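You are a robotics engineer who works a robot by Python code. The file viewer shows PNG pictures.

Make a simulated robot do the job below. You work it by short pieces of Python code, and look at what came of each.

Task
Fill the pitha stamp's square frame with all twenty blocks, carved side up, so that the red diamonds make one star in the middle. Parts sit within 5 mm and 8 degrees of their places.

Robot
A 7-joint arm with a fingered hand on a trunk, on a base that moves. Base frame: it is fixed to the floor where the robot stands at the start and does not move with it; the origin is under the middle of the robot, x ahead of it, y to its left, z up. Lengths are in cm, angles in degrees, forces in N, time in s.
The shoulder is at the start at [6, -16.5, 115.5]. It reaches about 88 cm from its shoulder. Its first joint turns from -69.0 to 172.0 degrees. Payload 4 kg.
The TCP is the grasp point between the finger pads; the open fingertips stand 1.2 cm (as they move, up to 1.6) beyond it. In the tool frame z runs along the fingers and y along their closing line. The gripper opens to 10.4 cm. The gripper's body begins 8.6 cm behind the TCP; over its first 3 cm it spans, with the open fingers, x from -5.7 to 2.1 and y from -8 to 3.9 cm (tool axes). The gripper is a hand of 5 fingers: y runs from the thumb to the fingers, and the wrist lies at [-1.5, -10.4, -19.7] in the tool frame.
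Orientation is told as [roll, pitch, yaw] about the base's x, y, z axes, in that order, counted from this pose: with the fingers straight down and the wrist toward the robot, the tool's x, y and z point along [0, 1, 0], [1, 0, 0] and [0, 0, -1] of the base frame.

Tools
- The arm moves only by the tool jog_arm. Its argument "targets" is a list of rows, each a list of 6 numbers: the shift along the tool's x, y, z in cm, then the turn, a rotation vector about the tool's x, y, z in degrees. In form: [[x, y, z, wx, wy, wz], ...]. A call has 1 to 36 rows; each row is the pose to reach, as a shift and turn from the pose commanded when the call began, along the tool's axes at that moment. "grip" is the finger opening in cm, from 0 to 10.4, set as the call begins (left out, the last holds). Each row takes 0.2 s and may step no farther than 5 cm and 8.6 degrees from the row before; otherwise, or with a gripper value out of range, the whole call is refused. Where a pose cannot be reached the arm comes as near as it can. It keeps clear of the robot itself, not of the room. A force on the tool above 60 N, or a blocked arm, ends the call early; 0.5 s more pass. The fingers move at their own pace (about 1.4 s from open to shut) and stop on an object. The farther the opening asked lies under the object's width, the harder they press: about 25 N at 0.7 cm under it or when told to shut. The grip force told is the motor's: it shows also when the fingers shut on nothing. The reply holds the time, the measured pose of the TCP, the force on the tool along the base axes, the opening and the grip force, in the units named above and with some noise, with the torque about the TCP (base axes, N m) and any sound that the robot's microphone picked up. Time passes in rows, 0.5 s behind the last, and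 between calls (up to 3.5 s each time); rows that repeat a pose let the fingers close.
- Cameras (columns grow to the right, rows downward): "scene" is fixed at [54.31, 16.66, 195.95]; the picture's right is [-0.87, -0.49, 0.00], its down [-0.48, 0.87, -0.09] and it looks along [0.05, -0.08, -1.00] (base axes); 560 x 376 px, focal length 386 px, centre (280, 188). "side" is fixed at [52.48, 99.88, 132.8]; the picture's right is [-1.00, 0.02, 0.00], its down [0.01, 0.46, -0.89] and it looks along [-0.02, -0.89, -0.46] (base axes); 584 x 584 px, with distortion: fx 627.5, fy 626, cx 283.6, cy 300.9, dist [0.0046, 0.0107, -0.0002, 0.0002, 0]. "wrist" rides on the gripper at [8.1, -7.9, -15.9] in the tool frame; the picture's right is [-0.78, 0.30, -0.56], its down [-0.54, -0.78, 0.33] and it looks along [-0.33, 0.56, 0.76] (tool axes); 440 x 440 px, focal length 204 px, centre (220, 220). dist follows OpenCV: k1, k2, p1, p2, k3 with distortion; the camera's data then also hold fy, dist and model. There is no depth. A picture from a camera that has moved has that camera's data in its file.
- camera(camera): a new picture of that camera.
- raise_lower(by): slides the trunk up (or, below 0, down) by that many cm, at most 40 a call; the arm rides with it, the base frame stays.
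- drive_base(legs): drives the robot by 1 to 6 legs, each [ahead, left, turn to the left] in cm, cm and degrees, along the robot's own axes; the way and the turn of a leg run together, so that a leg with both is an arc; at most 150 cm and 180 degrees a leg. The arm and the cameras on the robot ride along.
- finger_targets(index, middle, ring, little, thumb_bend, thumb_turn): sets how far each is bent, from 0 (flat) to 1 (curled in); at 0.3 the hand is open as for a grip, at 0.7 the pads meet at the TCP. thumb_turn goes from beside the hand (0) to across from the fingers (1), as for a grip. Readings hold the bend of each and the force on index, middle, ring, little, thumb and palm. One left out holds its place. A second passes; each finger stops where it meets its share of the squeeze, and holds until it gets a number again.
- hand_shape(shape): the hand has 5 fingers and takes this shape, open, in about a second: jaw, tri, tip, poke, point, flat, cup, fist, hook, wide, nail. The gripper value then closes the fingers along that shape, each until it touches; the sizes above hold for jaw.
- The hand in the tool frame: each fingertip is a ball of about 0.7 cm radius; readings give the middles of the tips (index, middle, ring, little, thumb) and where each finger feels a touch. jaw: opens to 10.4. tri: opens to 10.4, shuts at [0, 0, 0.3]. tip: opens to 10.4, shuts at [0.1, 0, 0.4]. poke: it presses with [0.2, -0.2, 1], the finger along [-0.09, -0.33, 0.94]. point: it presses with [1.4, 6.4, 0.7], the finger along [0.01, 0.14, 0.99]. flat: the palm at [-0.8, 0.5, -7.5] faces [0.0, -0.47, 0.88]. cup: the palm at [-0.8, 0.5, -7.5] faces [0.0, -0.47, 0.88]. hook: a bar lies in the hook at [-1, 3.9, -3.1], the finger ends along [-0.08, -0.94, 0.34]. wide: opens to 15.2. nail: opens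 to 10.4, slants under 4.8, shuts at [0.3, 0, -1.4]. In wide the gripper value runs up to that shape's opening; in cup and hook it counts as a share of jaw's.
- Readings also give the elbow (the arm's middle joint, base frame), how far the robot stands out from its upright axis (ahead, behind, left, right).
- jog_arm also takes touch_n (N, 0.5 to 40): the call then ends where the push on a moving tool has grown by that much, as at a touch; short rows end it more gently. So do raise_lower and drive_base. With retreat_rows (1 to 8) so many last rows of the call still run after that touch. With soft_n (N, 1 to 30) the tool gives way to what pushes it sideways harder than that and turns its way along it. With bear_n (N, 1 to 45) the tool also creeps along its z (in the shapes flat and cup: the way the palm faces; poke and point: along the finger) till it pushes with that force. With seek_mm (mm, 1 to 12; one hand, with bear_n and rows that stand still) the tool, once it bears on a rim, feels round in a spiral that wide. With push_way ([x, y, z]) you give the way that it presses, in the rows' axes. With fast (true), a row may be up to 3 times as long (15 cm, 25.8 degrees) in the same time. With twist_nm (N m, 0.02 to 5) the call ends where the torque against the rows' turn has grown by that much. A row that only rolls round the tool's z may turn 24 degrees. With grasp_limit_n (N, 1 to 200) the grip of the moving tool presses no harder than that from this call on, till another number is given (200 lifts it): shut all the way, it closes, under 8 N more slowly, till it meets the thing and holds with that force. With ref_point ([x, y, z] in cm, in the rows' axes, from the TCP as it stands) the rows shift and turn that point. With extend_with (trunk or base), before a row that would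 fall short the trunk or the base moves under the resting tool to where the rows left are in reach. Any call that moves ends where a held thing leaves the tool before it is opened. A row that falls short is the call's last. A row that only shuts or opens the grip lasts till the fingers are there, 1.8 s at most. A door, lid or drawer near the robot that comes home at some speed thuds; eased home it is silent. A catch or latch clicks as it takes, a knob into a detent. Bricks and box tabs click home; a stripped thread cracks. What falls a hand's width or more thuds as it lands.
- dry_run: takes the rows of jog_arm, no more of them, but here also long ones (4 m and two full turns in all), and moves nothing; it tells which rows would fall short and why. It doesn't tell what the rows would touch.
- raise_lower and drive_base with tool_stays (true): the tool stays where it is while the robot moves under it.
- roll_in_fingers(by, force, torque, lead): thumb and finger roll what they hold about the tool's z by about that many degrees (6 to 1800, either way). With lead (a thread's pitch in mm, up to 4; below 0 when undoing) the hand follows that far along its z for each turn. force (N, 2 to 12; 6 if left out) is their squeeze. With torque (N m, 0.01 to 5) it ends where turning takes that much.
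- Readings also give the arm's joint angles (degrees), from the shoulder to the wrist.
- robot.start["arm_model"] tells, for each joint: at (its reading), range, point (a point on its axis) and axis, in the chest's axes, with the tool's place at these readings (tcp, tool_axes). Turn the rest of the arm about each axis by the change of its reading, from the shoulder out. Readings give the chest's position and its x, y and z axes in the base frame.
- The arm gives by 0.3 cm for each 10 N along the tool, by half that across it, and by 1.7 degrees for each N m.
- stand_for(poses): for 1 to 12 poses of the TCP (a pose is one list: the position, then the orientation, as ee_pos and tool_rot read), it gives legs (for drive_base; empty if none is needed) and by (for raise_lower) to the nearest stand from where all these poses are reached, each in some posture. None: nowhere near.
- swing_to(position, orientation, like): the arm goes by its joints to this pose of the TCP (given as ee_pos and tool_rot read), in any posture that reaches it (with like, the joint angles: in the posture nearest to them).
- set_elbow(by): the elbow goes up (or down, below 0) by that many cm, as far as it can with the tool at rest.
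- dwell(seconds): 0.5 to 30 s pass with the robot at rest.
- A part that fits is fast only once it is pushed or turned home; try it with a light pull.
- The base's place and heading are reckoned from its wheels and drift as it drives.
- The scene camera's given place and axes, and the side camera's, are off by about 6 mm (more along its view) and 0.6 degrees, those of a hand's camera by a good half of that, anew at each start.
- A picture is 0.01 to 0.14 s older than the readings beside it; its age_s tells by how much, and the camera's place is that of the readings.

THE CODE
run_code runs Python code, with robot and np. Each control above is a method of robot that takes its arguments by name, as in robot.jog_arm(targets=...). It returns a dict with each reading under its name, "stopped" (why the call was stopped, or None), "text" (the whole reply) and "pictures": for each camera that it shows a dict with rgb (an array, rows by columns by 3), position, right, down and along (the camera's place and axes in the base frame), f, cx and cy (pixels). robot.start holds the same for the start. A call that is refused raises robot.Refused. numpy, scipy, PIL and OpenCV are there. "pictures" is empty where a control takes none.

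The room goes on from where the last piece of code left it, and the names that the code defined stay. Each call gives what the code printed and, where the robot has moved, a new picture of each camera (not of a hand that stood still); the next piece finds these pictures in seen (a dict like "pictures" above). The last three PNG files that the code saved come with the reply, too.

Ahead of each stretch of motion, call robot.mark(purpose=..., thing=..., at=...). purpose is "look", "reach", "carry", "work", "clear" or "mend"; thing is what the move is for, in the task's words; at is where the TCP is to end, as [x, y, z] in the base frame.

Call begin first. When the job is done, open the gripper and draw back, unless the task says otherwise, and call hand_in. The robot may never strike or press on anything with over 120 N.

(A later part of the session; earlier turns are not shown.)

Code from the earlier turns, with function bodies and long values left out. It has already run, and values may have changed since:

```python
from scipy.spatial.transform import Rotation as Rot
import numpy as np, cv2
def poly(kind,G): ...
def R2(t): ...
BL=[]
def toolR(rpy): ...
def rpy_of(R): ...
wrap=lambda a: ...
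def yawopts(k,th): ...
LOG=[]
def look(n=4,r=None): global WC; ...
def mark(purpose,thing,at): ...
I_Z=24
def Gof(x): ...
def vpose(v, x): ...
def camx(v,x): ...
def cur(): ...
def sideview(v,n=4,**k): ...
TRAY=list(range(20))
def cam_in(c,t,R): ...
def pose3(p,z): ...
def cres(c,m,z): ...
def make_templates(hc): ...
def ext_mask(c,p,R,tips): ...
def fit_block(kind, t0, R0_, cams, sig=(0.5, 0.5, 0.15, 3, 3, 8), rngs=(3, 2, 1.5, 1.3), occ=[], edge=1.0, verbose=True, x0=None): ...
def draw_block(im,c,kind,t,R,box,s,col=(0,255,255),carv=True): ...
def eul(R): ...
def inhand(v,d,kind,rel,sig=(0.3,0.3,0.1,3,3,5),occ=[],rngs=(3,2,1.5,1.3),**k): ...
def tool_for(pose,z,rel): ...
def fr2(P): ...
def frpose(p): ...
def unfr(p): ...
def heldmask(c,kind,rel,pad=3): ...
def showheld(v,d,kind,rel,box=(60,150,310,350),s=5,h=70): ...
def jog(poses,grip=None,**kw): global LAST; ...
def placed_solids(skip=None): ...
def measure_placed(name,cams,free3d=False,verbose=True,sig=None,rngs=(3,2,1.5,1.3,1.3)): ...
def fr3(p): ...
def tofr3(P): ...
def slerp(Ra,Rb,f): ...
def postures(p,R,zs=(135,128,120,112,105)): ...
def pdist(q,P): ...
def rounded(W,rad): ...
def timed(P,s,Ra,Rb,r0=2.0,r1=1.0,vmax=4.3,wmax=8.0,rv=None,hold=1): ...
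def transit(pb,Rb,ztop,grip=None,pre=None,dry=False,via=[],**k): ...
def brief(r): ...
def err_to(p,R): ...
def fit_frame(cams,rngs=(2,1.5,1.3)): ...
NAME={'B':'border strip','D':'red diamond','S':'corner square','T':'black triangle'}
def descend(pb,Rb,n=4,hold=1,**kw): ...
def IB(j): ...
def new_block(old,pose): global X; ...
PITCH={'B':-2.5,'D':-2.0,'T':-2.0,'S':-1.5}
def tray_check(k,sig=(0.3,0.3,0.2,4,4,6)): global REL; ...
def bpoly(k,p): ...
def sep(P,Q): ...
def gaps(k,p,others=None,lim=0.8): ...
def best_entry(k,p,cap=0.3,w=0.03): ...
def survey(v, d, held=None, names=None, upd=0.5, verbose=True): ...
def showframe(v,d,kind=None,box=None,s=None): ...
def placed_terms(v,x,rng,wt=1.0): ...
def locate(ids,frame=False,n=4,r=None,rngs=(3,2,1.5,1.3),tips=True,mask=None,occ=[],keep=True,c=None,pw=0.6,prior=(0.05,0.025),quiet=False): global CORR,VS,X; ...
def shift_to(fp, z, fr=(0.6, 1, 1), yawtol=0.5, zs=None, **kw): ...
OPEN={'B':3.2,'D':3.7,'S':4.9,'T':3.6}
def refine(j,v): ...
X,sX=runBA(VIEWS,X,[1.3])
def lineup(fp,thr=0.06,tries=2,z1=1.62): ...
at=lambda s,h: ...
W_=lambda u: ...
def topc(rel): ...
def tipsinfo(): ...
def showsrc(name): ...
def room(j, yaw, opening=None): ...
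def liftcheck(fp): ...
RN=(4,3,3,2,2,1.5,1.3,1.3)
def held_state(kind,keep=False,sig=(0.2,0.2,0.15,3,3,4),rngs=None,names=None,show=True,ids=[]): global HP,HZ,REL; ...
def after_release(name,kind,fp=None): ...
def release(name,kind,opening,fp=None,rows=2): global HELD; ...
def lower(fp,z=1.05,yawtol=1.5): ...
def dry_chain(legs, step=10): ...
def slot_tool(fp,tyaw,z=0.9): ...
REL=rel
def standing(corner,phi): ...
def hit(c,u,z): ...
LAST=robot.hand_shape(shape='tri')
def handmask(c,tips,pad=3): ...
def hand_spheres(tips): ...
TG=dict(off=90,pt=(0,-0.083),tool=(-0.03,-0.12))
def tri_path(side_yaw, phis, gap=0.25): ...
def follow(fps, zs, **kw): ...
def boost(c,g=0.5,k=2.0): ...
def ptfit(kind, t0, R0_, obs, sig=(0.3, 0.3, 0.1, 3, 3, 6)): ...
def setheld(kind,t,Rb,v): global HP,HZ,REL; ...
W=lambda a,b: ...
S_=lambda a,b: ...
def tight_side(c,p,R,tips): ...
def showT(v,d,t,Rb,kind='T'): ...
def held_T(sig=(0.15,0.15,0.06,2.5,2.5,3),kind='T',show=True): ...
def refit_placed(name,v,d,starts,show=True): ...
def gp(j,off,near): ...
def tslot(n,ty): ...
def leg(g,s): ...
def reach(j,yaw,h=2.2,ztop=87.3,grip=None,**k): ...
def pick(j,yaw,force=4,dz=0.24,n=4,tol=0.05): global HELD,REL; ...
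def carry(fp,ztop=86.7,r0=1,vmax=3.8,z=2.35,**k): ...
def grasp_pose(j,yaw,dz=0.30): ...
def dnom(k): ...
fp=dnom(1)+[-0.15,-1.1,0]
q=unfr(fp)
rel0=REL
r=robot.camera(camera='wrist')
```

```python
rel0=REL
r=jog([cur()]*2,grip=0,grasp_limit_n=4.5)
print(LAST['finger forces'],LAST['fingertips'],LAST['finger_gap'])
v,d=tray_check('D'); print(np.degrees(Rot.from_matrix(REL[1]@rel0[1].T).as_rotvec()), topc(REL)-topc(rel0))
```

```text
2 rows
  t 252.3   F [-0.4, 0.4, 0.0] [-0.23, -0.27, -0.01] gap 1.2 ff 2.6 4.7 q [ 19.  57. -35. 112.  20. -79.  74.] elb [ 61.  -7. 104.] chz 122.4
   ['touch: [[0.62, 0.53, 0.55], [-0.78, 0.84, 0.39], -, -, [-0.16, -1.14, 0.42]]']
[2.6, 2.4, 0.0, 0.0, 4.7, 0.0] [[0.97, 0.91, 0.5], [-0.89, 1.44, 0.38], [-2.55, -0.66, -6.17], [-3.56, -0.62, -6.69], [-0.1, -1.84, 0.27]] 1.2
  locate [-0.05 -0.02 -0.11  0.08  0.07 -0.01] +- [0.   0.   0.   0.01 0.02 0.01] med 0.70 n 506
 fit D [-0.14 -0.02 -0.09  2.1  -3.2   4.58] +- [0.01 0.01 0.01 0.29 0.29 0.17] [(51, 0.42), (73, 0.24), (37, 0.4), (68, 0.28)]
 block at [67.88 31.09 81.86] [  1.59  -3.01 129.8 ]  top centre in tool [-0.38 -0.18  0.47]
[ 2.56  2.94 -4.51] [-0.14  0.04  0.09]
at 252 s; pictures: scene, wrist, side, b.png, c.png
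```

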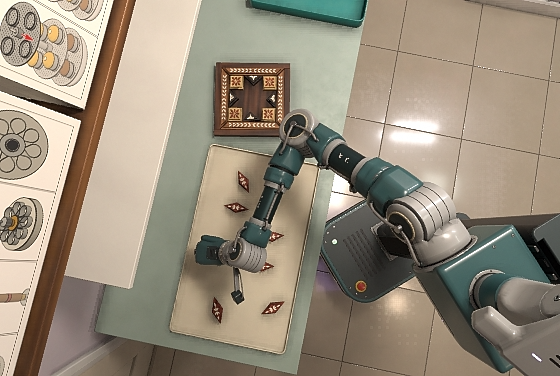

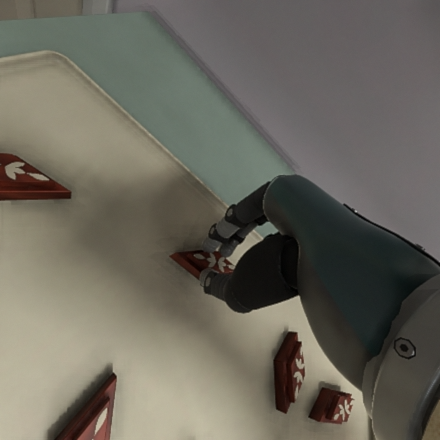

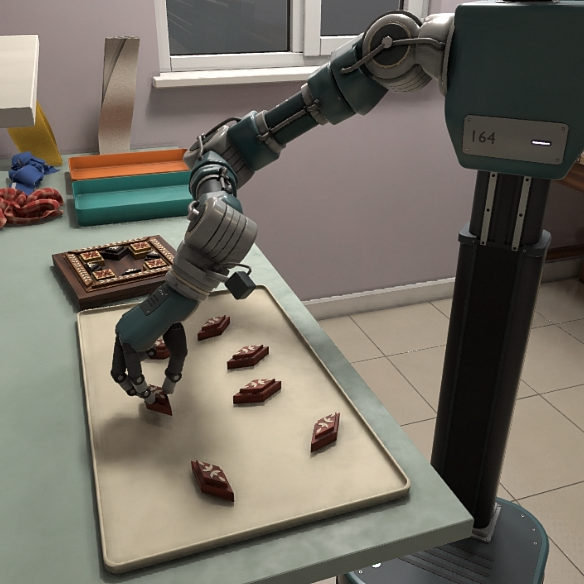

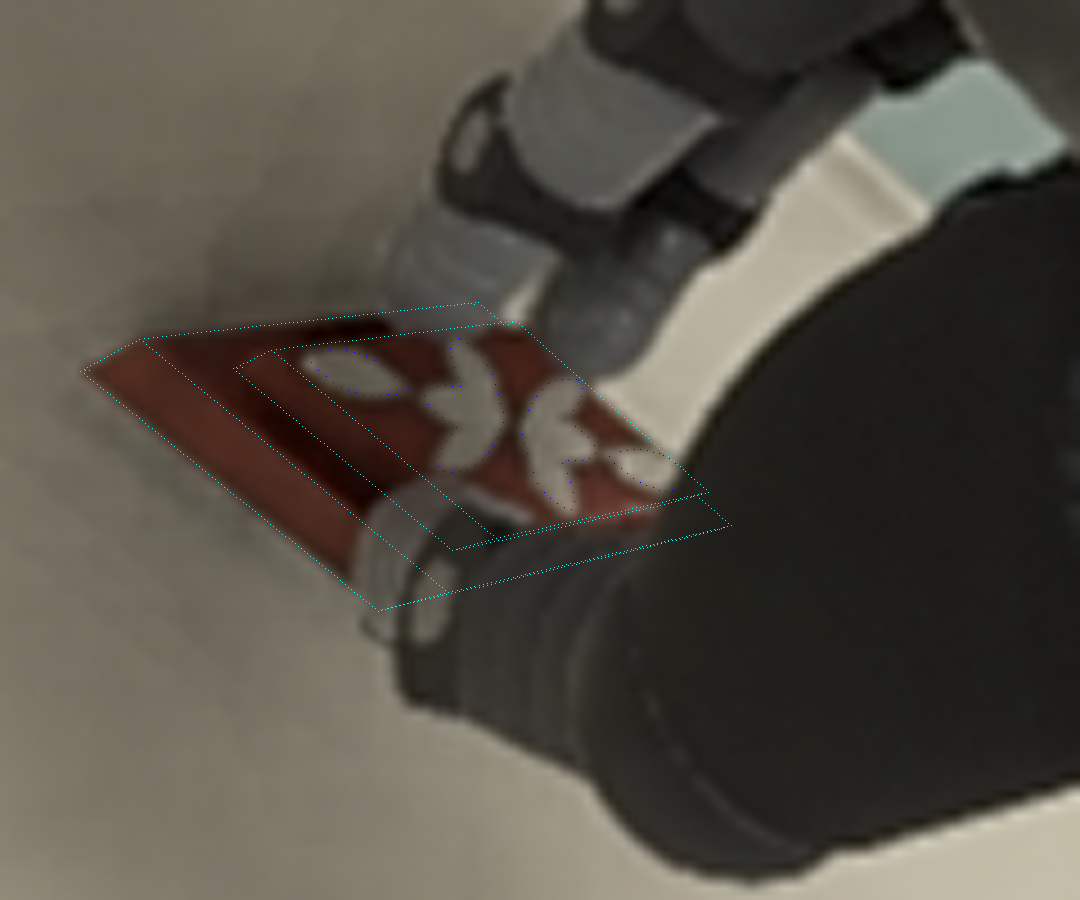

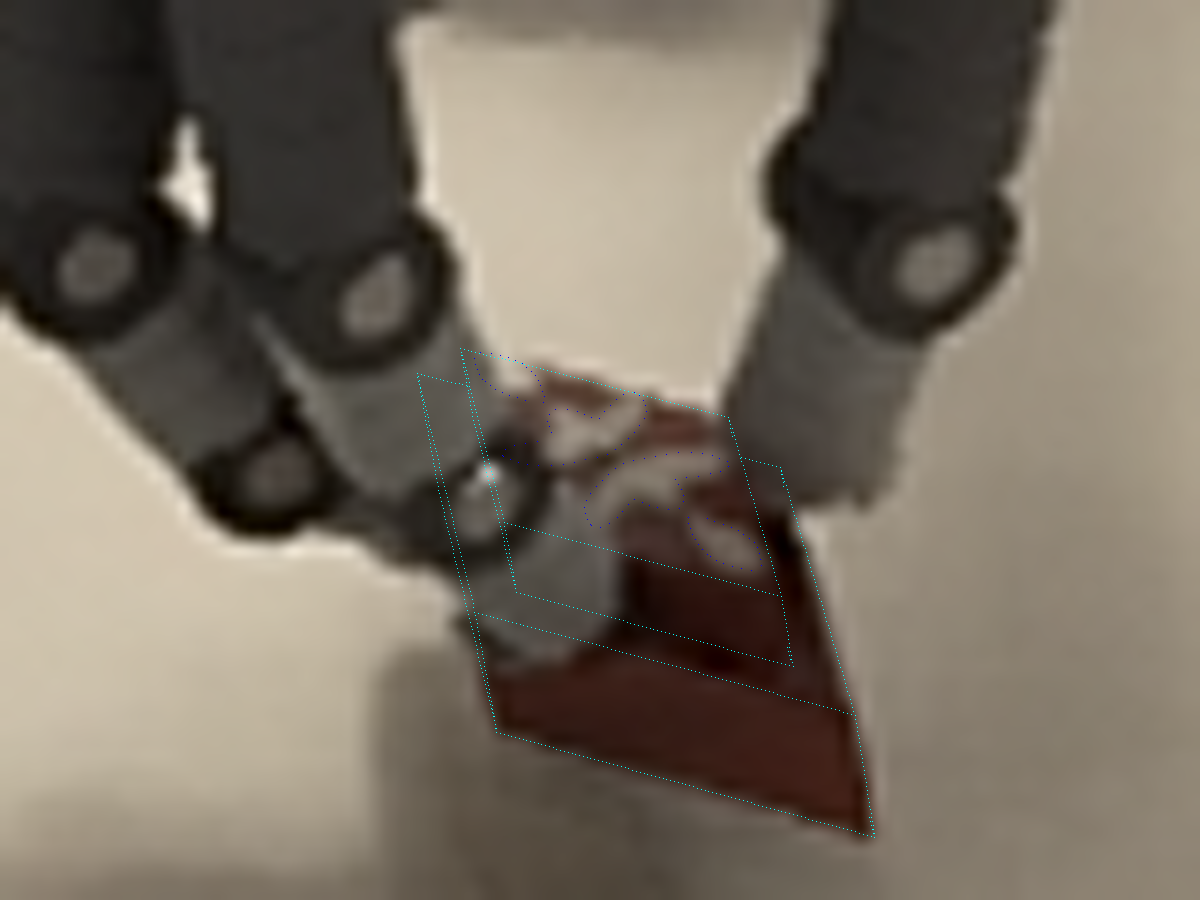

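```python
import re
print(LOG[-1][2].keys())
for i,(rows,a,r) in enumerate(LOG):
    ff=r['finger forces']
    if max(ff[0],ff[1],ff[4])>0.8 or r['stopped']:
        tl=[l for l in r['text'].split('\n') if 'touch' in l.lower()]
        m=re.findall(r'\[\[.*?\]\]|\[-, .*?\]\]',' '.join(tl))
        tk=[k for k in r if 'touch' in k]
        print(i,'t%.0f'%r['time'] if 'time' in r else '',len(rows),a.get('grasp_limit_n',''),'gap',r['finger_gap'],[ff[0],ff[1],ff[4]],[r[k] for k in tk][:1] or m[:1],(r['stopped'] or '')[:40])
```

```text
, 0.27]]] 
8 t24 4  gap 1.19 [8.2, 0.0, 7.1] [[[0.14, 0.74, 0.53], None, None, None, [0.0, -0.75, 0.32]]] 
10 t28 8  gap 2.77 [1.1, 0.0, 0.1] [[[0.01, 1.7, 0.71], None, None, None, None]] 
13 t36 7 8 gap 0.98 [5.8, 0.1, 6.2] [[[0.12, 0.52, 0.54], None, None, None, [0.06, -0.93, 0.55]]] 
14 t38 3  gap 0.73 [5.6, 0.0, 7.0] [[[0.11, 0.17, 0.48], None, None, None, [-0.23, -1.21, 0.94]]] 
15 t39 6  gap 0.72 [6.3, 0.0, 7.3] [[[0.13, 0.15, 0.44], None, None, None, [-0.34, -1.05, 1.01]]] 
18 t44 6 8 gap 1.54 [6.5, 0.0, 6.8] [[[0.06, 0.92, 0.31], None, None, None, [0.04, -0.72, 0.32]]] 
19 t45 3  gap 1.39 [6.6, 0.0, 6.8] [[[0.11, 0.94, 0.45], None, None, None, [0.08, -0.69, 0.39]]] 
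20 t48 12  gap 1.35 [6.4, 0.1, 6.6] [[[0.08, 0.9, 0.29], None, None, None, [0.11, -0.76, 0.34]]] 
21 t50 5  gap 1.35 [6.4, 0.1, 6.5] [[[0.17, 0.88, 0.31], None, None, None, [0.15, -0.63, 0.3]]] 
22 t50 3  gap 1.35 [6.3, 0.0, 6.6] [[[0.09, 0.98, 0.37], None, None, None, [0.07, -0.74, 0.28]]] 
23 t52 4  gap 1.35 [6.2, 0.1, 7.1] [[[0.12, 0.9, 0.31], None, None, None, [0.12, -0.7, 0.26]]] 
24 t52 4  gap 1.34 [6.3, 0.0, 7.1] [[[0.08, 0.88, 0.36], None, None, None, [0.08, -0.7, 0.29]]] 
28 t63 6 8 gap 1.11 [8.0, 0.1, 7.6] [[[0.05, 0.89, 0.56], None, None, None, [-0.03, -0.92, 0.39]]] 
29 t64 3  gap 0.96 [7.8, 0.0, 8.0] [[[0.1, 0.73, 0.49], None, None, None, [0.02, -0.93, 0.35]]] 
30 t67 21  gap 0.03 [0.0, 0.0, 0.0] [] stopped in row 13: the held thing left t
34 t74 9 4 gap 1.52 [3.0, 0.0, 2.6] [[[0.11, 0.65, 0.41], None, None, None, [-0.01, -0.89, 0.41]]] 
35 t76 6  gap 1.52 [2.6, 0.0, 2.5] [[[0.11, 0.58, 0.33], None, None, None, [-0.03, -0.94, 0.27]]] 
36 t80 16  gap 1.48 [2.9, 0.0, 3.0] [[[0.09, 0.63, 0.2], None, None, None, [0.01, -0.94, 0.32]]] 
37 t81 4  gap 1.48 [2.9, 0.1, 2.8] [[[0.06, 0.76, 0.26], None, None, None, [0.02, -0.89, 0.3]]] 
38 t82 3  gap 1.48 [2.9, 0.0, 2.9] [[[0.16, 0.72, 0.31], None, None, None, [0.0, -0.92, 0.28]]] 
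39 t83 3  gap 1.48 [2.9, 0.1, 2.9] [[[0.11, 0.65, 0.31], None, None, None, [0.1, -0.85, 0.3]]] 
40 t84 3  gap 1.45 [2.6, 0.1, 3.0] [[[0.05, 0.62, 0.31], None, None, None, [-0.02, -0.93, 0.3]]] 
44 t94 8 4 gap 0.82 [5.4, 0.0, 5.3] [[[0.13, 0.73, 0.53], None, None, None, [0.03, -1.02, 0.53]]] 
45 t95 2  gap 0.78 [4.2, 0.1, 4.3] [[[0.08, 0.6, 0.53], None, None, None, [-0.02, -1.02, 0.48]]] 
46 t102 19  gap 0.91 [4.4, 0.1, 4.5] [[[0.1, 0.61, 0.32], None, None, None, [0.06, -1.0, 0.37]]] 
47 t103 4  gap 0.91 [4.4, 0.1, 4.5] [[[0.05, 0.61, 0.46], None, None, None, [0.11, -0.99, 0.35]]] 
48 t103 3  gap 0.91 [4.3, 0.0, 4.6] [[[0.07, 0.62, 0.42], None, None, None, [0.03, -1.01, 0.32]]] 
49 t104 3  gap 0.91 [4.3, 0.0, 4.5] [[[0.07, 0.66, 0.39], None, None, None, [0.0, -1.07, 0.42]]] 
50 t105 3  gap 0.94 [3.7, 0.0, 5.2] [[[0.1, 0.68, 0.38], None, None, None, [-0.01, -1.02, 0.46]]] 
54 t114 8 4 gap 2.92 [3.9, 0.0, 4.1] [[[-0.04, 1.69, 0.52], None, None, None, [-0.05, -1.87, 0.4]]] 
55 t115 3  gap 2.92 [4.0, 0.0, 3.8] [[[0.04, 1.73, 0.52], None, None, None, [-0.03, -1.7, 0.44]]] 
56 t119 17  gap 2.89 [3.9, 0.0, 3.7] [[[0.0, 1.67, 0.52], None, None, None, [-0.02, -1.7, 0.38]]] 
57 t120 4  gap 2.89 [3.9, 0.1, 3.6] [[[-0.05, 1.67, 0.52], None, None, None, [0.0, -1.72, 0.41]]] 
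58 t121 3  gap 2.86 [4.1, 0.0, 4.0] [[[0.0, 1.7, 0.55], None, None, None, [0.0, -1.84, 0.39]]] stopped in row 3: the force on the tool 
59 t123 2  gap 3.96 [1.9, 0.0, 0.0] [[[0.46, 3.03, 1.14], None, None, None, None]] 
62 t127 8 4 gap 2.73 [5.4, 0.1, 5.3] [[[0.04, 1.55, 0.44], None, None, None, [-0.05, -1.87, 0.51]]] 
63 t128 3  gap 2.65 [5.0, 0.0, 5.1] [[[-0.02, 1.59, 0.56], None, None, None, [-0.07, -1.78, 0.41]]] 
64 t131 13  gap 2.65 [5.0, 0.1, 5.0] [[[0.04, 1.59, 0.54], None, None, None, [0.08, -1.81, 0.39]]] 
65 t133 4  gap 2.65 [5.1, 0.0, 5.0] [[[-0.07, 1.56, 0.46], None, None, None, [-0.01, -1.83, 0.39]]] 
66 t133 3  gap 2.65 [5.2, 0.0, 5.0] [[[-0.02, 1.62, 0.52], None, None, None, [0.01, -1.95, 0.44]]] 
67 t135 2  gap 3.76 [2.7, 0.1, 0.0] [[[0.41, 2.92, 1.32], None, None, None, None]] 
70 t142 8 4 gap 2.98 [3.8, 0.0, 4.0] [[[0.05, 1.67, 0.41], None, None, None, [0.03, -1.68, 0.39]]] 
71 t144 3  gap 2.98 [3.8, 0.0, 3.9] [[[0.02, 1.7, 0.46], None, None, None, [0.01, -1.75, 0.47]]] 
72 t148 20  gap 2.91 [3.6, 0.0, 3.6] [[[0.07, 1.71, 0.42], None, None, None, [-0.03, -1.74, 0.46]]] 
73 t149 4  gap 1.55 [0.0, 0.1, 0.0] [] stopped in row 4: the held thing left th
76 t157 2 5 gap 3.02 [4.9, 0.0, 4.7] [[[0.03, 1.78, 0.47], None, None, None, [-0.07, -1.9, 0.63]]] 
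77 t158 3  gap 2.87 [4.6, 0.1, 4.7] [[[0.07, 1.71, 0.55], None, None, None, [-0.02, -1.79, 0.49]]] 
78 t162 19  gap 2.99 [4.9, 0.0, 4.6] [[[0.01, 1.73, 0.4], None, None, None, [-0.02, -1.65, 0.41]]] 
79 t164 4  gap 2.84 [4.6, 0.0, 4.5] [[[0.04, 1.69, 0.45], None, None, None, [-0.1, -1.72, 0.42]]] 
80 t164 3  gap 2.82 [5.5, 0.0, 6.4] [[[-0.01, 1.72, 0.54], None, None, None, [0.02, -1.82, 0.48]]] 
81 t166 2  gap 3.51 [0.1, 0.1, 4.5] [[None, None, None, None, [0.42, -2.79, 1.06]]] 
84 t173 2 4.5 gap 0.84 [3.9, 0.0, 3.7] [[[0.13, 0.55, 0.48], None, None, None, [0.15, -0.99, 0.32]]] 
85 t174 3  gap 0.79 [3.1, 0.1, 2.9] [[[0.28, 0.5, 0.59], None, None, None, [0.33, -0.96, 0.38]]] 
86 t178 18  gap 0.02 [0.1, 0.0, 0.0] [] stopped in row 9: the held thing left th
90 t188 8 4 gap 1.11 [2.4, 1.0, 4.3] [[[0.6, 0.47, 0.62], [-0.4, 0.97, 1.12], None, None, [0.01, -1.25, 0.54]]] 
91 t189 3  gap 0.79 [2.9, 1.9, 3.8] [[[0.56, 0.49, 0.57], [-0.4, 0.98, 1.1], None, None, [-0.06, -1.17, 0.49]]] 
92 t194 21  gap 0.83 [2.3, 0.9, 3.1] [[[0.44, 0.43, 0.47], [-0.49, 0.76, 0.53], None, None, [0.07, -0.84, 0.43]]] 
93 t195 5  gap 0.83 [2.3, 0.9, 3.1] [[[0.52, 0.33, 0.58], [-0.46, 0.72, 0.5], None, None, [-0.01, -0.9, 0.38]]] 
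94 t196 5  gap 0.8 [2.6, 1.1, 4.2] [[[0.54, 0.39, 0.47], [-0.6, 0.65, 0.5], None, None, [0.02, -1.09, 0.53]]] 
95 t198 2  gap 2.36 [0.1, 0.1, 5.8] [[None, None, None, None, [0.38, -2.22, 1.13]]] 
98 t204 7 3.5 gap 1.9 [1.7, 2.1, 4.5] [[[0.88, 1.09, 0.6], [-0.77, 1.25, 0.81], None, None, [-0.01, -1.22, 0.73]]] 
99 t205 3  gap 1.88 [1.4, 1.4, 3.0] [[[0.88, 1.05, 0.47], [-0.78, 1.3, 0.7], None, None, [-0.04, -1.1, 0.52]]] 
100 t208 14  gap 1.88 [1.5, 1.2, 3.0] [[[0.92, 1.11, 0.5], [-0.7, 1.21, 0.77], None, None, [0.05, -1.14, 0.53]]] 
101 t210 4  gap 1.88 [1.4, 1.1, 3.0] [[[0.96, 1.11, 0.52], [-0.71, 1.16, 0.73], None, None, [-0.01, -1.15, 0.5]]] 
102 t211 3  gap 1.88 [1.5, 1.2, 3.0] [[[0.95, 1.14, 0.51], [-0.68, 1.26, 0.65], None, None, [0.01, -0.97, 0.47]]] 
106 t219 7 3.5 gap 1.71 [1.6, 1.9, 4.1] [[[0.9, 0.98, 0.45], [-0.72, 1.1, 0.82], None, None, [-0.11, -1.2, 0.49]]] 
107 t220 3  gap 1.71 [1.5, 1.7, 3.3] [[[0.78, 0.87, 0.53], [-0.75, 1.11, 0.73], None, None, [-0.19, -1.2, 0.42]]] 
108 t223 17  gap 1.71 [1.2, 1.5, 3.1] [[[0.75, 0.83, 0.42], [-0.82, 1.16, 0.56], None, None, [-0.24, -1.1, 0.39]]] 
109 t224 4  gap 1.71 [1.3, 1.4, 3.0] [[[0.76, 0.89, 0.4], [-0.83, 1.09, 0.62], None, None, [-0.17, -1.17, 0.39]]] 
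110 t225 3  gap 1.71 [1.2, 1.5, 3.2] [[[0.79, 0.89, 0.41], [-0.93, 0.93, 0.56], None, None, [-0.21, -1.22, 0.46]]] 
114 t236 7 3.5 gap 1.42 [2.1, 2.2, 4.3] [[[0.92, 0.8, 0.48], [-0.8, 1.02, 0.77], None, None, [-0.16, -1.36, 0.45]]] 
115 t237 3  gap 1.37 [1.8, 2.2, 3.9] [[[0.88, 0.86, 0.52], [-1.08, 1.11, 0.86], None, None, [-0.23, -1.18, 0.58]]] 
116 t240 13  gap 1.36 [1.7, 2.0, 3.6] [[[0.86, 0.87, 0.38], [-1.03, 1.05, 0.82], None, None, [-0.33, -1.22, 0.38]]] 
117 t241 4  gap 1.36 [1.6, 2.0, 3.6] [[[0.88, 0.86, 0.5], [-0.93, 1.07, 0.83], None, None, [-0.32, -1.2, 0.36]]] 
118 t243 5  gap 1.33 [1.6, 2.0, 3.4] [[[0.9, 0.69, 0.3], [-0.97, 1.15, 0.78], None, None, [-0.31, -1.22, 0.38]]] 
122 t251 7 3.5 gap 1.43 [3.9, 1.3, 5.4] [[[0.79, 0.69, 0.67], [-0.4, 1.21, 1.05], None, None, [-0.16, -1.62, 0.71]]] 
123 t252 3  gap 1.37 [2.1, 1.3, 3.4] [[[0.57, 0.65, 0.58], [-0.42, 1.24, 1.08], None, None, [-0.19, -1.39, 0.51]]] 
124 t252 2 4.5 gap 1.2 [2.6, 2.4, 4.7] [[[0.62, 0.53, 0.55], [-0.78, 0.84, 0.39], None, None, [-0.16, -1.14, 0.42]]]
at 252 s; pictures: none, as the robot has not moved
```

```python
p0,Ra=cur(); t=p0+Ra@REL[0]; h=t[2]-X[I_Z]; print(h)
pb=p0-[0,0,h-0.03]; mark('mend',NAME['D'],pb)
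jog([(p0-[0,0,0.6],Ra),(pb,Ra),(pb,Ra)])
jog([(pb,Ra)]*2,grip=3.3); HELD=None
p,R=cur(); t=p+R@REL[0]; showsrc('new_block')
j=new_block(23,np.r_[t[:2],eul(R@REL[1])[2]]); print(j)
c=look(4,LAST); v=locate(TRAY,c=c,frame=False,occ=placed_solids(),rngs=RN,keep=False,mask=heldmask(c,'D',REL,6),tips=False); d=sideview(v,2)
pv,Rv=vpose(v,X); cs=camx(d,X)
t,Rb=fit_block('D',*pose3(X[IB(j)],X[I_Z]),[(camx(v,X),handmask(c,c['tips'],2),1),(cs,tight_side(cs,pv,Rv,c['tips']),1.5)],sig=(0.3,0.3,0.01,0.2,0.2,6),rngs=(5,4,3,2,1.5,1.3))
X[IB(j)]=np.r_[t[:2],eul(Rb)[2]]; TRAY.append(j); print(X[IB(j)])
showheld(v,d,'D',(Rv.T@(t-pv),Rv.T@Rb),box=(160,215,280,315),s=9,h=40)
```

```text
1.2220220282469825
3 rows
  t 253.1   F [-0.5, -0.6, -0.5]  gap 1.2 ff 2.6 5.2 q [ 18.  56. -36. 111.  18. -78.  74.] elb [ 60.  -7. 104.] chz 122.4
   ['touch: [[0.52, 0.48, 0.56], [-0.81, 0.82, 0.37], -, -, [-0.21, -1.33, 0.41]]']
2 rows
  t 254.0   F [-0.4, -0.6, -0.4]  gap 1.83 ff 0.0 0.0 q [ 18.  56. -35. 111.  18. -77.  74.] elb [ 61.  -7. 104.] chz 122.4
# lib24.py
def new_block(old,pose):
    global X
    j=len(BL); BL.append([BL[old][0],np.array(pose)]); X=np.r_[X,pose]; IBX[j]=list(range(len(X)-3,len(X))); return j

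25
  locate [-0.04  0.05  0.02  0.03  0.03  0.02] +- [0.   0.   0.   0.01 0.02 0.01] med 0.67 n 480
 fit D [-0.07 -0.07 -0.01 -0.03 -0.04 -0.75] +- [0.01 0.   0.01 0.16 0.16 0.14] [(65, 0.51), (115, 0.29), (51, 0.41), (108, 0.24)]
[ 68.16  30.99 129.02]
at 254 s; pictures: scene, wrist, side, b.png, c.png
```

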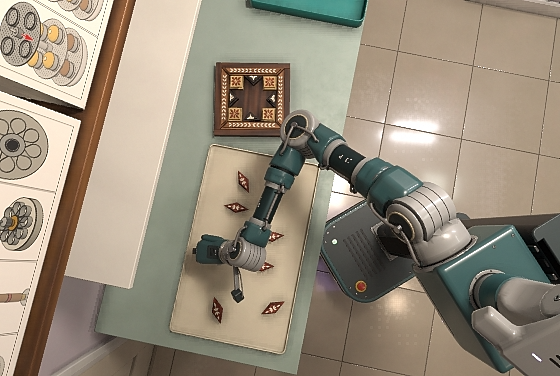

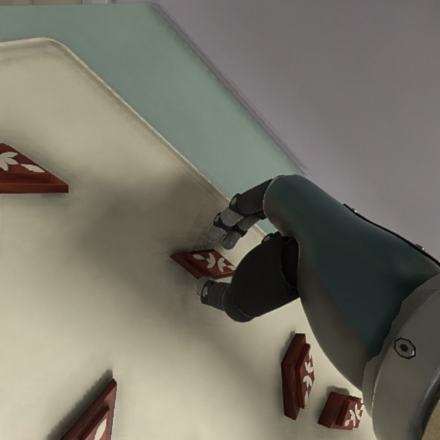

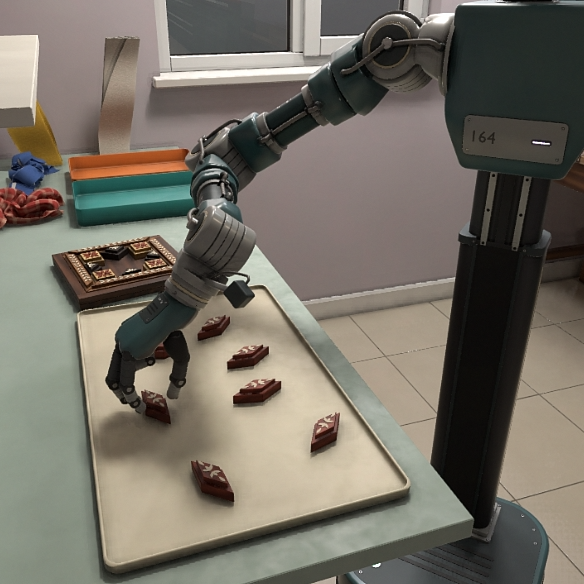

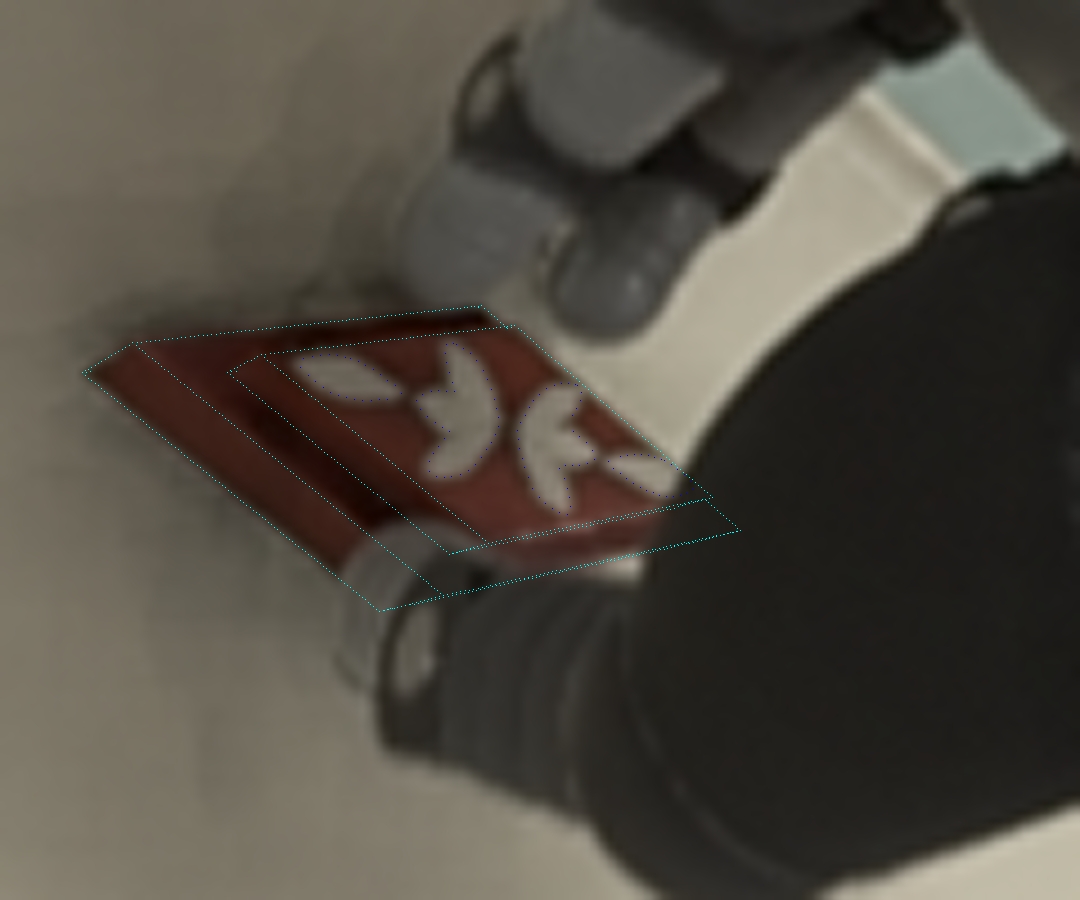

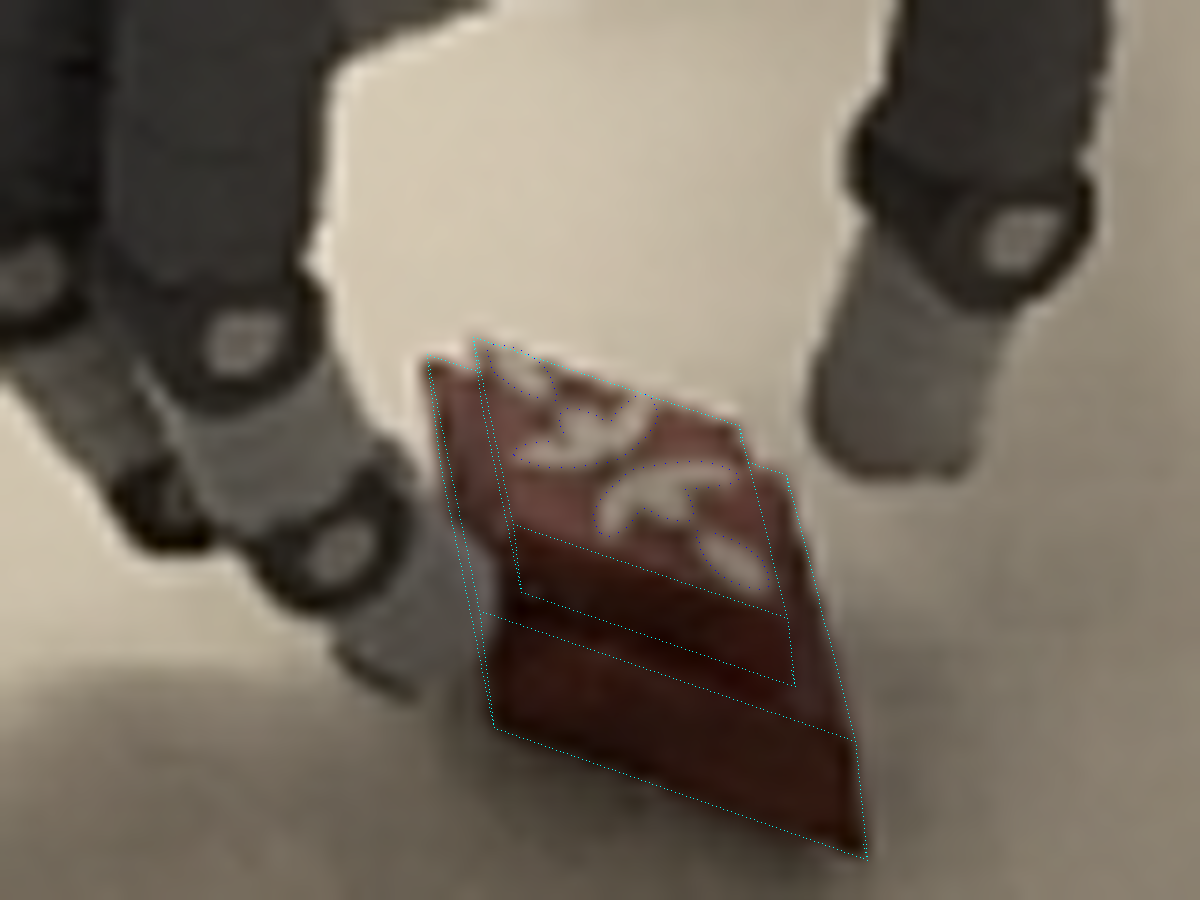

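```python
src='''
DG=dict(c=0.46,bias=0.07,y=-0.1)
def dopts(th): return [(th-112.5+180*m,1) for m in (-1,0,1,2)]+[(th-67.5+180*m,-1) for m in (-1,0,1,2)]
def grasp_pose(j,yaw,dz=0.30):
    b=X[IB(j)]; k=BL[j][0]; c=b[:2].copy(); o=[0.05,-0.1]
    if k=='T':
        y=b[2]+TG['off']; y=yaw+wrap(y-yaw); assert abs(y-yaw)<15; c=c+R2(b[2])@TG['pt']; o=TG['tool']
    elif k=='D':
        y,s=min(dopts(b[2]),key=lambda a:abs(wrap(a[0]-yaw))); y=yaw+wrap(y-yaw); assert abs(y-yaw)<15; o=[s*DG['c']+DG['bias'],DG['y']]
    else: y=min(yawopts(k,b[2]),key=lambda a:abs(wrap(a-yaw)))
    R=toolR([0,PITCH[k],y]); return np.r_[c,X[I_Z]+X[23]]-R@[o[0],o[1],dz],R
'''
open('lib48.py','w').write(src); exec(src)
pg,Rg=grasp_pose(25,17,0.28); print(pg,rpy_of(Rg),cur()[0])
t,Rb=pose3(X[IB(25)],X[I_Z]); G=Gof(X)
P=poly('D',G); P=P*(1-0.44/1.485); print('tier in tool',np.round([(Rg.T@(t+Rb@np.r_[q,2.01]-pg)) for q in P],2))
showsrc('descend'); print(c['tips'])
print(dry_chain([(pg,Rg),(pg+[0,0,3.7],Rg),slot_tool(dnom(1),-45,2.3),slot_tool(dnom(1),-45,1)]))
```

```text
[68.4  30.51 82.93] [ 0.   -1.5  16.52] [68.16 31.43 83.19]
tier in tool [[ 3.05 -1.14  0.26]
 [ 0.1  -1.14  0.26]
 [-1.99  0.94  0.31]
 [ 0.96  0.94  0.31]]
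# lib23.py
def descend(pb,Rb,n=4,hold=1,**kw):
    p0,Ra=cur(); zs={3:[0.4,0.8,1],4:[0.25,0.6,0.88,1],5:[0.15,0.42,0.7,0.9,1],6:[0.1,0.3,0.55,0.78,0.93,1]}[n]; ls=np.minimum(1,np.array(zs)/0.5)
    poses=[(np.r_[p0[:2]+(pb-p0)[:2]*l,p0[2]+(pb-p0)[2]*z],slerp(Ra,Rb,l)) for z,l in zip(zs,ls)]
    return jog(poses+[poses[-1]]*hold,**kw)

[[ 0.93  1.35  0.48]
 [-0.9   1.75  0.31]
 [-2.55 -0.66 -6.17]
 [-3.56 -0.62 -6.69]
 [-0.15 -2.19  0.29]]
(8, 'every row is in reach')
at 254 s; pictures: scene, wrist, side
```

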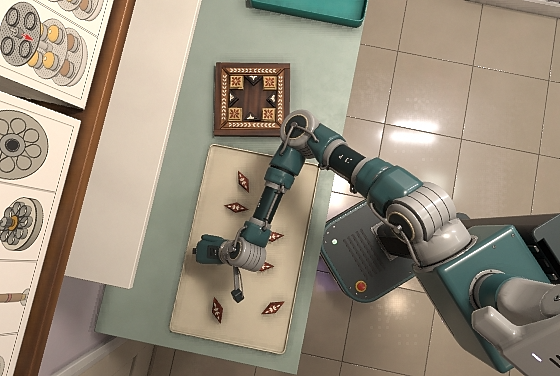

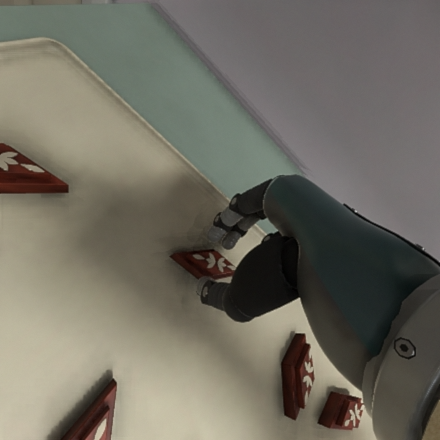

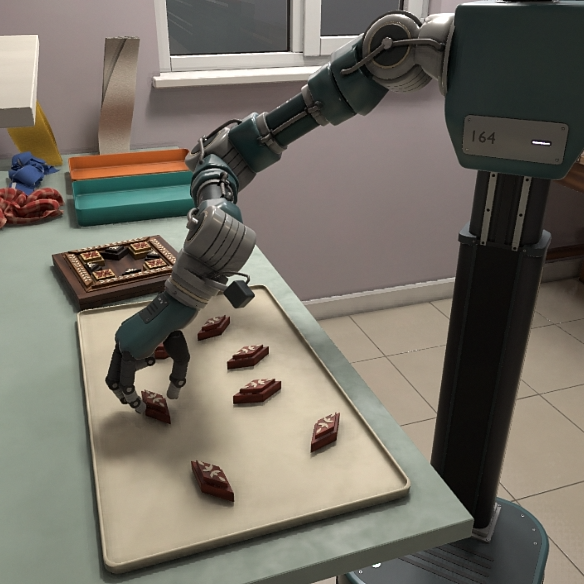

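```python
OPEN['D']=3.3
mark('mend',NAME['D'],pg)
jog([cur()],grip=3.3)
print(LAST['fingertips'])
assert LAST['fingertips'][0][1]>2.1
v,d=pick(25,17,force=3.5,dz=0.28,n=3)
print(topc(REL))
```

```text
1 rows
  t 254.8   F [-0.4, 0.0, 0.0] [0.03, -0.13, -0.04] gap 3.41 ff 0.0 0.0 q [ 18.  56. -35. 111.  18. -77.  74.] elb [ 61.  -7. 104.] chz 122.4
[[0.99, 2.32, 0.4], [-0.82, 2.29, 0.25], [-2.53, -0.8, -5.67], [-3.61, -1.0, -6.28], [-0.02, -2.51, 0.27]]
4 rows
  t 255.8   F [-0.3, -0.4, 0.1]  gap 3.4 ff 0.0 0.0 q [ 18.  54. -35. 110.  16. -84.  81.] elb [ 60.  -6. 103.] chz 122.47
  locate [ 0.12  0.03 -0.08  0.03  0.01  0.01] +- [0.   0.   0.   0.02 0.02 0.01] med 0.63 n 403
  error in tool axes [-0.03  0.1   0.04] [ 0.12 -0.04 -0.07]
  open tips [[0.99, 2.32, 0.4], [-0.82, 2.29, 0.25], [-0.02, -2.51, 0.27]]
7 rows
  t 257.6   F [0.8, -0.4, 1.0] [0.01, -0.28, 0.73] gap 1.76 ff 2.5 3.9 q [ 18.  54. -35. 111.  16. -85.  81.] elb [ 60.  -6. 103.] chz 122.47
   ['touch: [[0.91, 0.98, 0.54], [-0.83, 1.1, 0.67], -, -, [0.03, -1.27, 0.36]]']
  locate [ 0.1  -0.04  0.14  0.    0.   -0.03] +- [0.   0.   0.   0.02 0.02 0.01] med 0.62 n 305
  error in tool axes [ 0.04 -0.12 -0.06] [ 0.2  -0.04 -0.12]
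 fit D [ 0.1   0.15 -0.02  0.28 -0.01  2.8 ] +- [0.01 0.   0.01 0.23 0.27 0.11] [(84, 0.66), (113, 0.37), (49, 0.48), (87, 0.26)]
 block at [67.97 30.97 80.62] [  0.28  -0.02 131.81]  top centre in tool [ 0.53 -0.16  0.35]
[2.5, 1.3, 0.1, 0.1, 3.9, 0.1] 3.8 [[0.79, 1.39, 0.42], [-0.96, 1.66, 0.4], [-0.01, -1.76, 0.29]]
[ 0.53 -0.16  0.35]
at 258 s; pictures: scene, wrist, side, b.png, c.png
```

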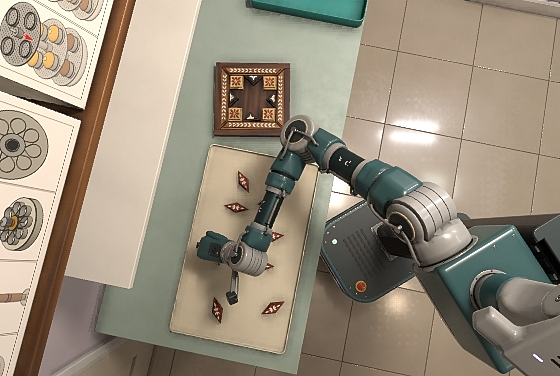

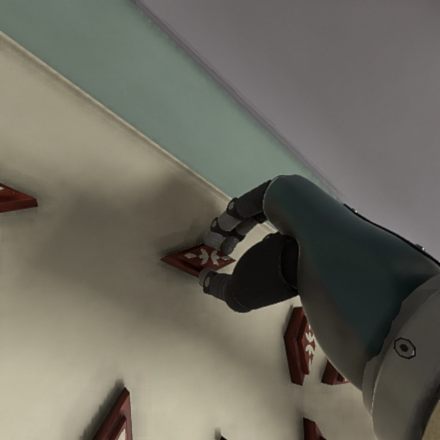

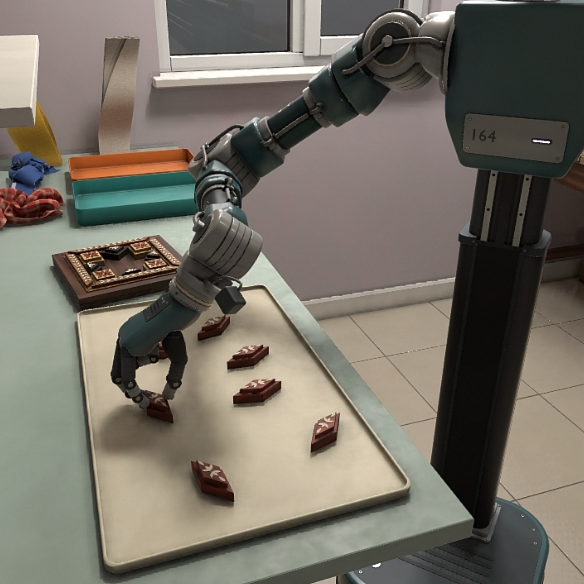

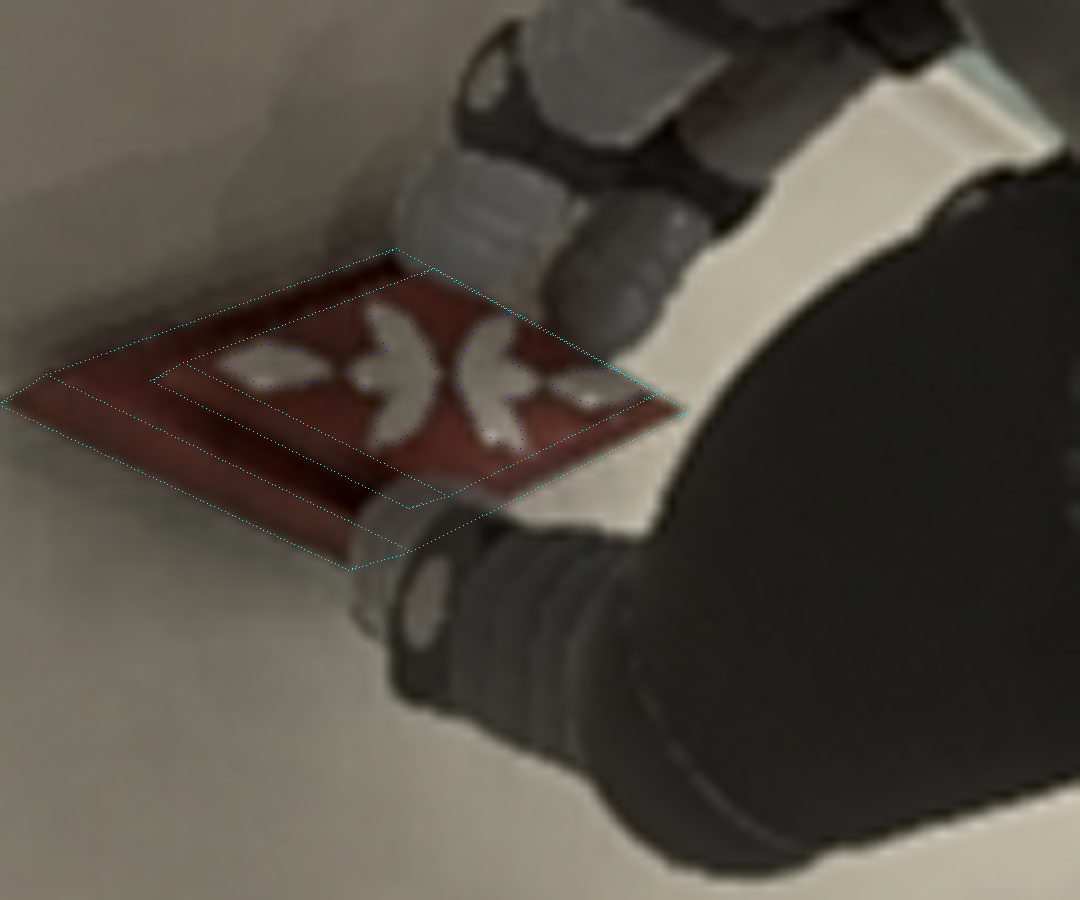

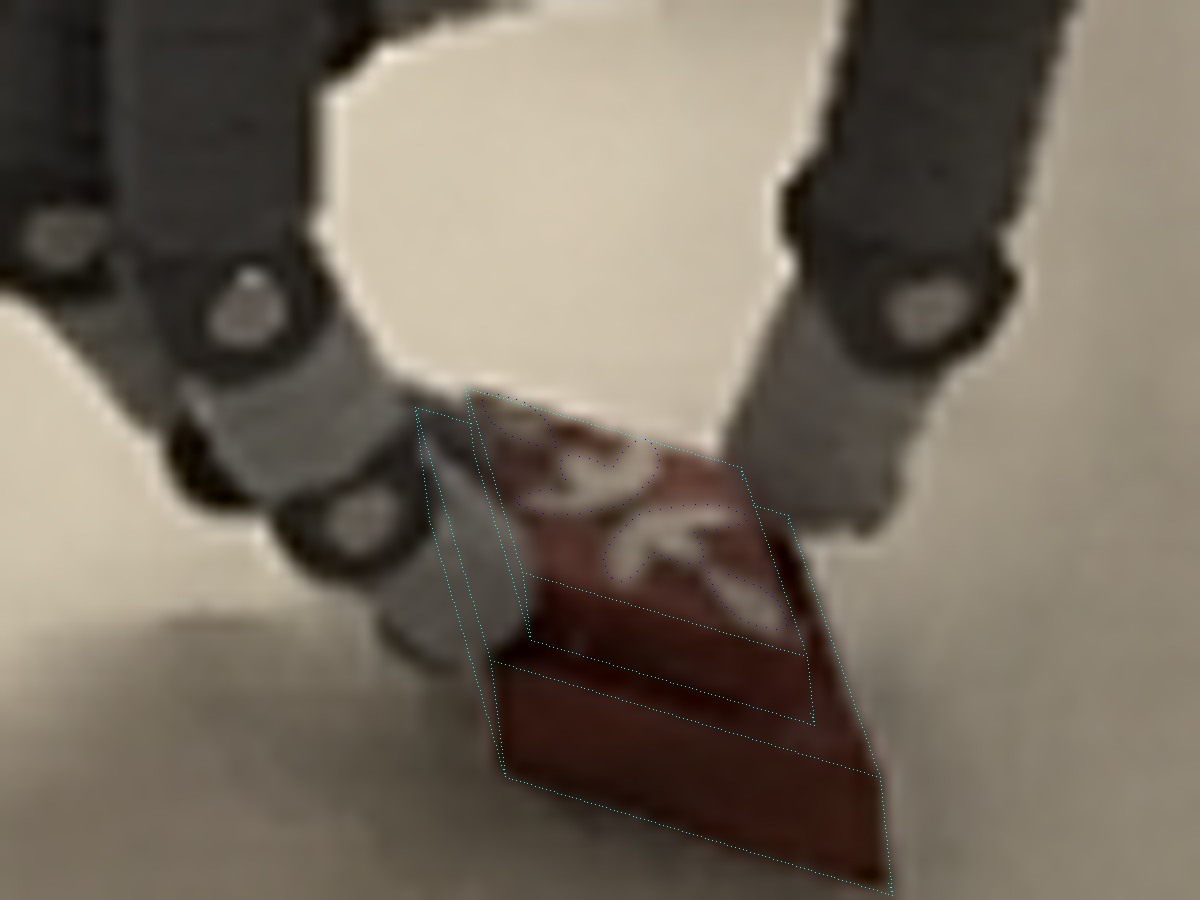

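```python
ok=liftcheck(fp)
print(LAST['finger forces'],LAST['fingertips'])
```

```text
3 rows
  t 258.6   F [0.4, 0.4, -0.8]  gap 1.89 ff 2.8 4.0 q [ 19.  54. -34. 112.  17. -86.  81.] elb [ 60.  -6. 104.] chz 122.47
   ['touch: [[0.88, 0.84, 0.46], [-0.62, 1.04, 0.61], -, -, [0.11, -1.24, 0.41]]']
  locate [ 0.08 -0.02  0.1   0.02  0.02  0.04] +- [0.   0.   0.   0.02 0.02 0.01] med 0.58 n 357
 fit D [ 0.02 -0.02  0.01  0.8   0.31 -0.87] +- [0.01 0.   0.01 0.23 0.26 0.11] [(82, 0.72), (113, 0.28), (52, 0.42), (98, 0.3)]
 block at [68.05 31.   81.98] [  1.06   0.33 130.94]  top centre in tool [ 0.56 -0.14  0.34]
 lift: slid -0.01 turned [ 0.59 -0.64  0.85] OK
[2.8, 1.1, 0.1, 0.1, 4.0, 0.1] [[0.86, 1.62, 0.43], [-0.86, 1.7, 0.34], [-2.43, -0.55, -6.19], [-3.68, -0.68, -6.65], [-0.01, -1.76, 0.29]]
at 259 s; pictures: scene, wrist, side, b.png, c.png
```

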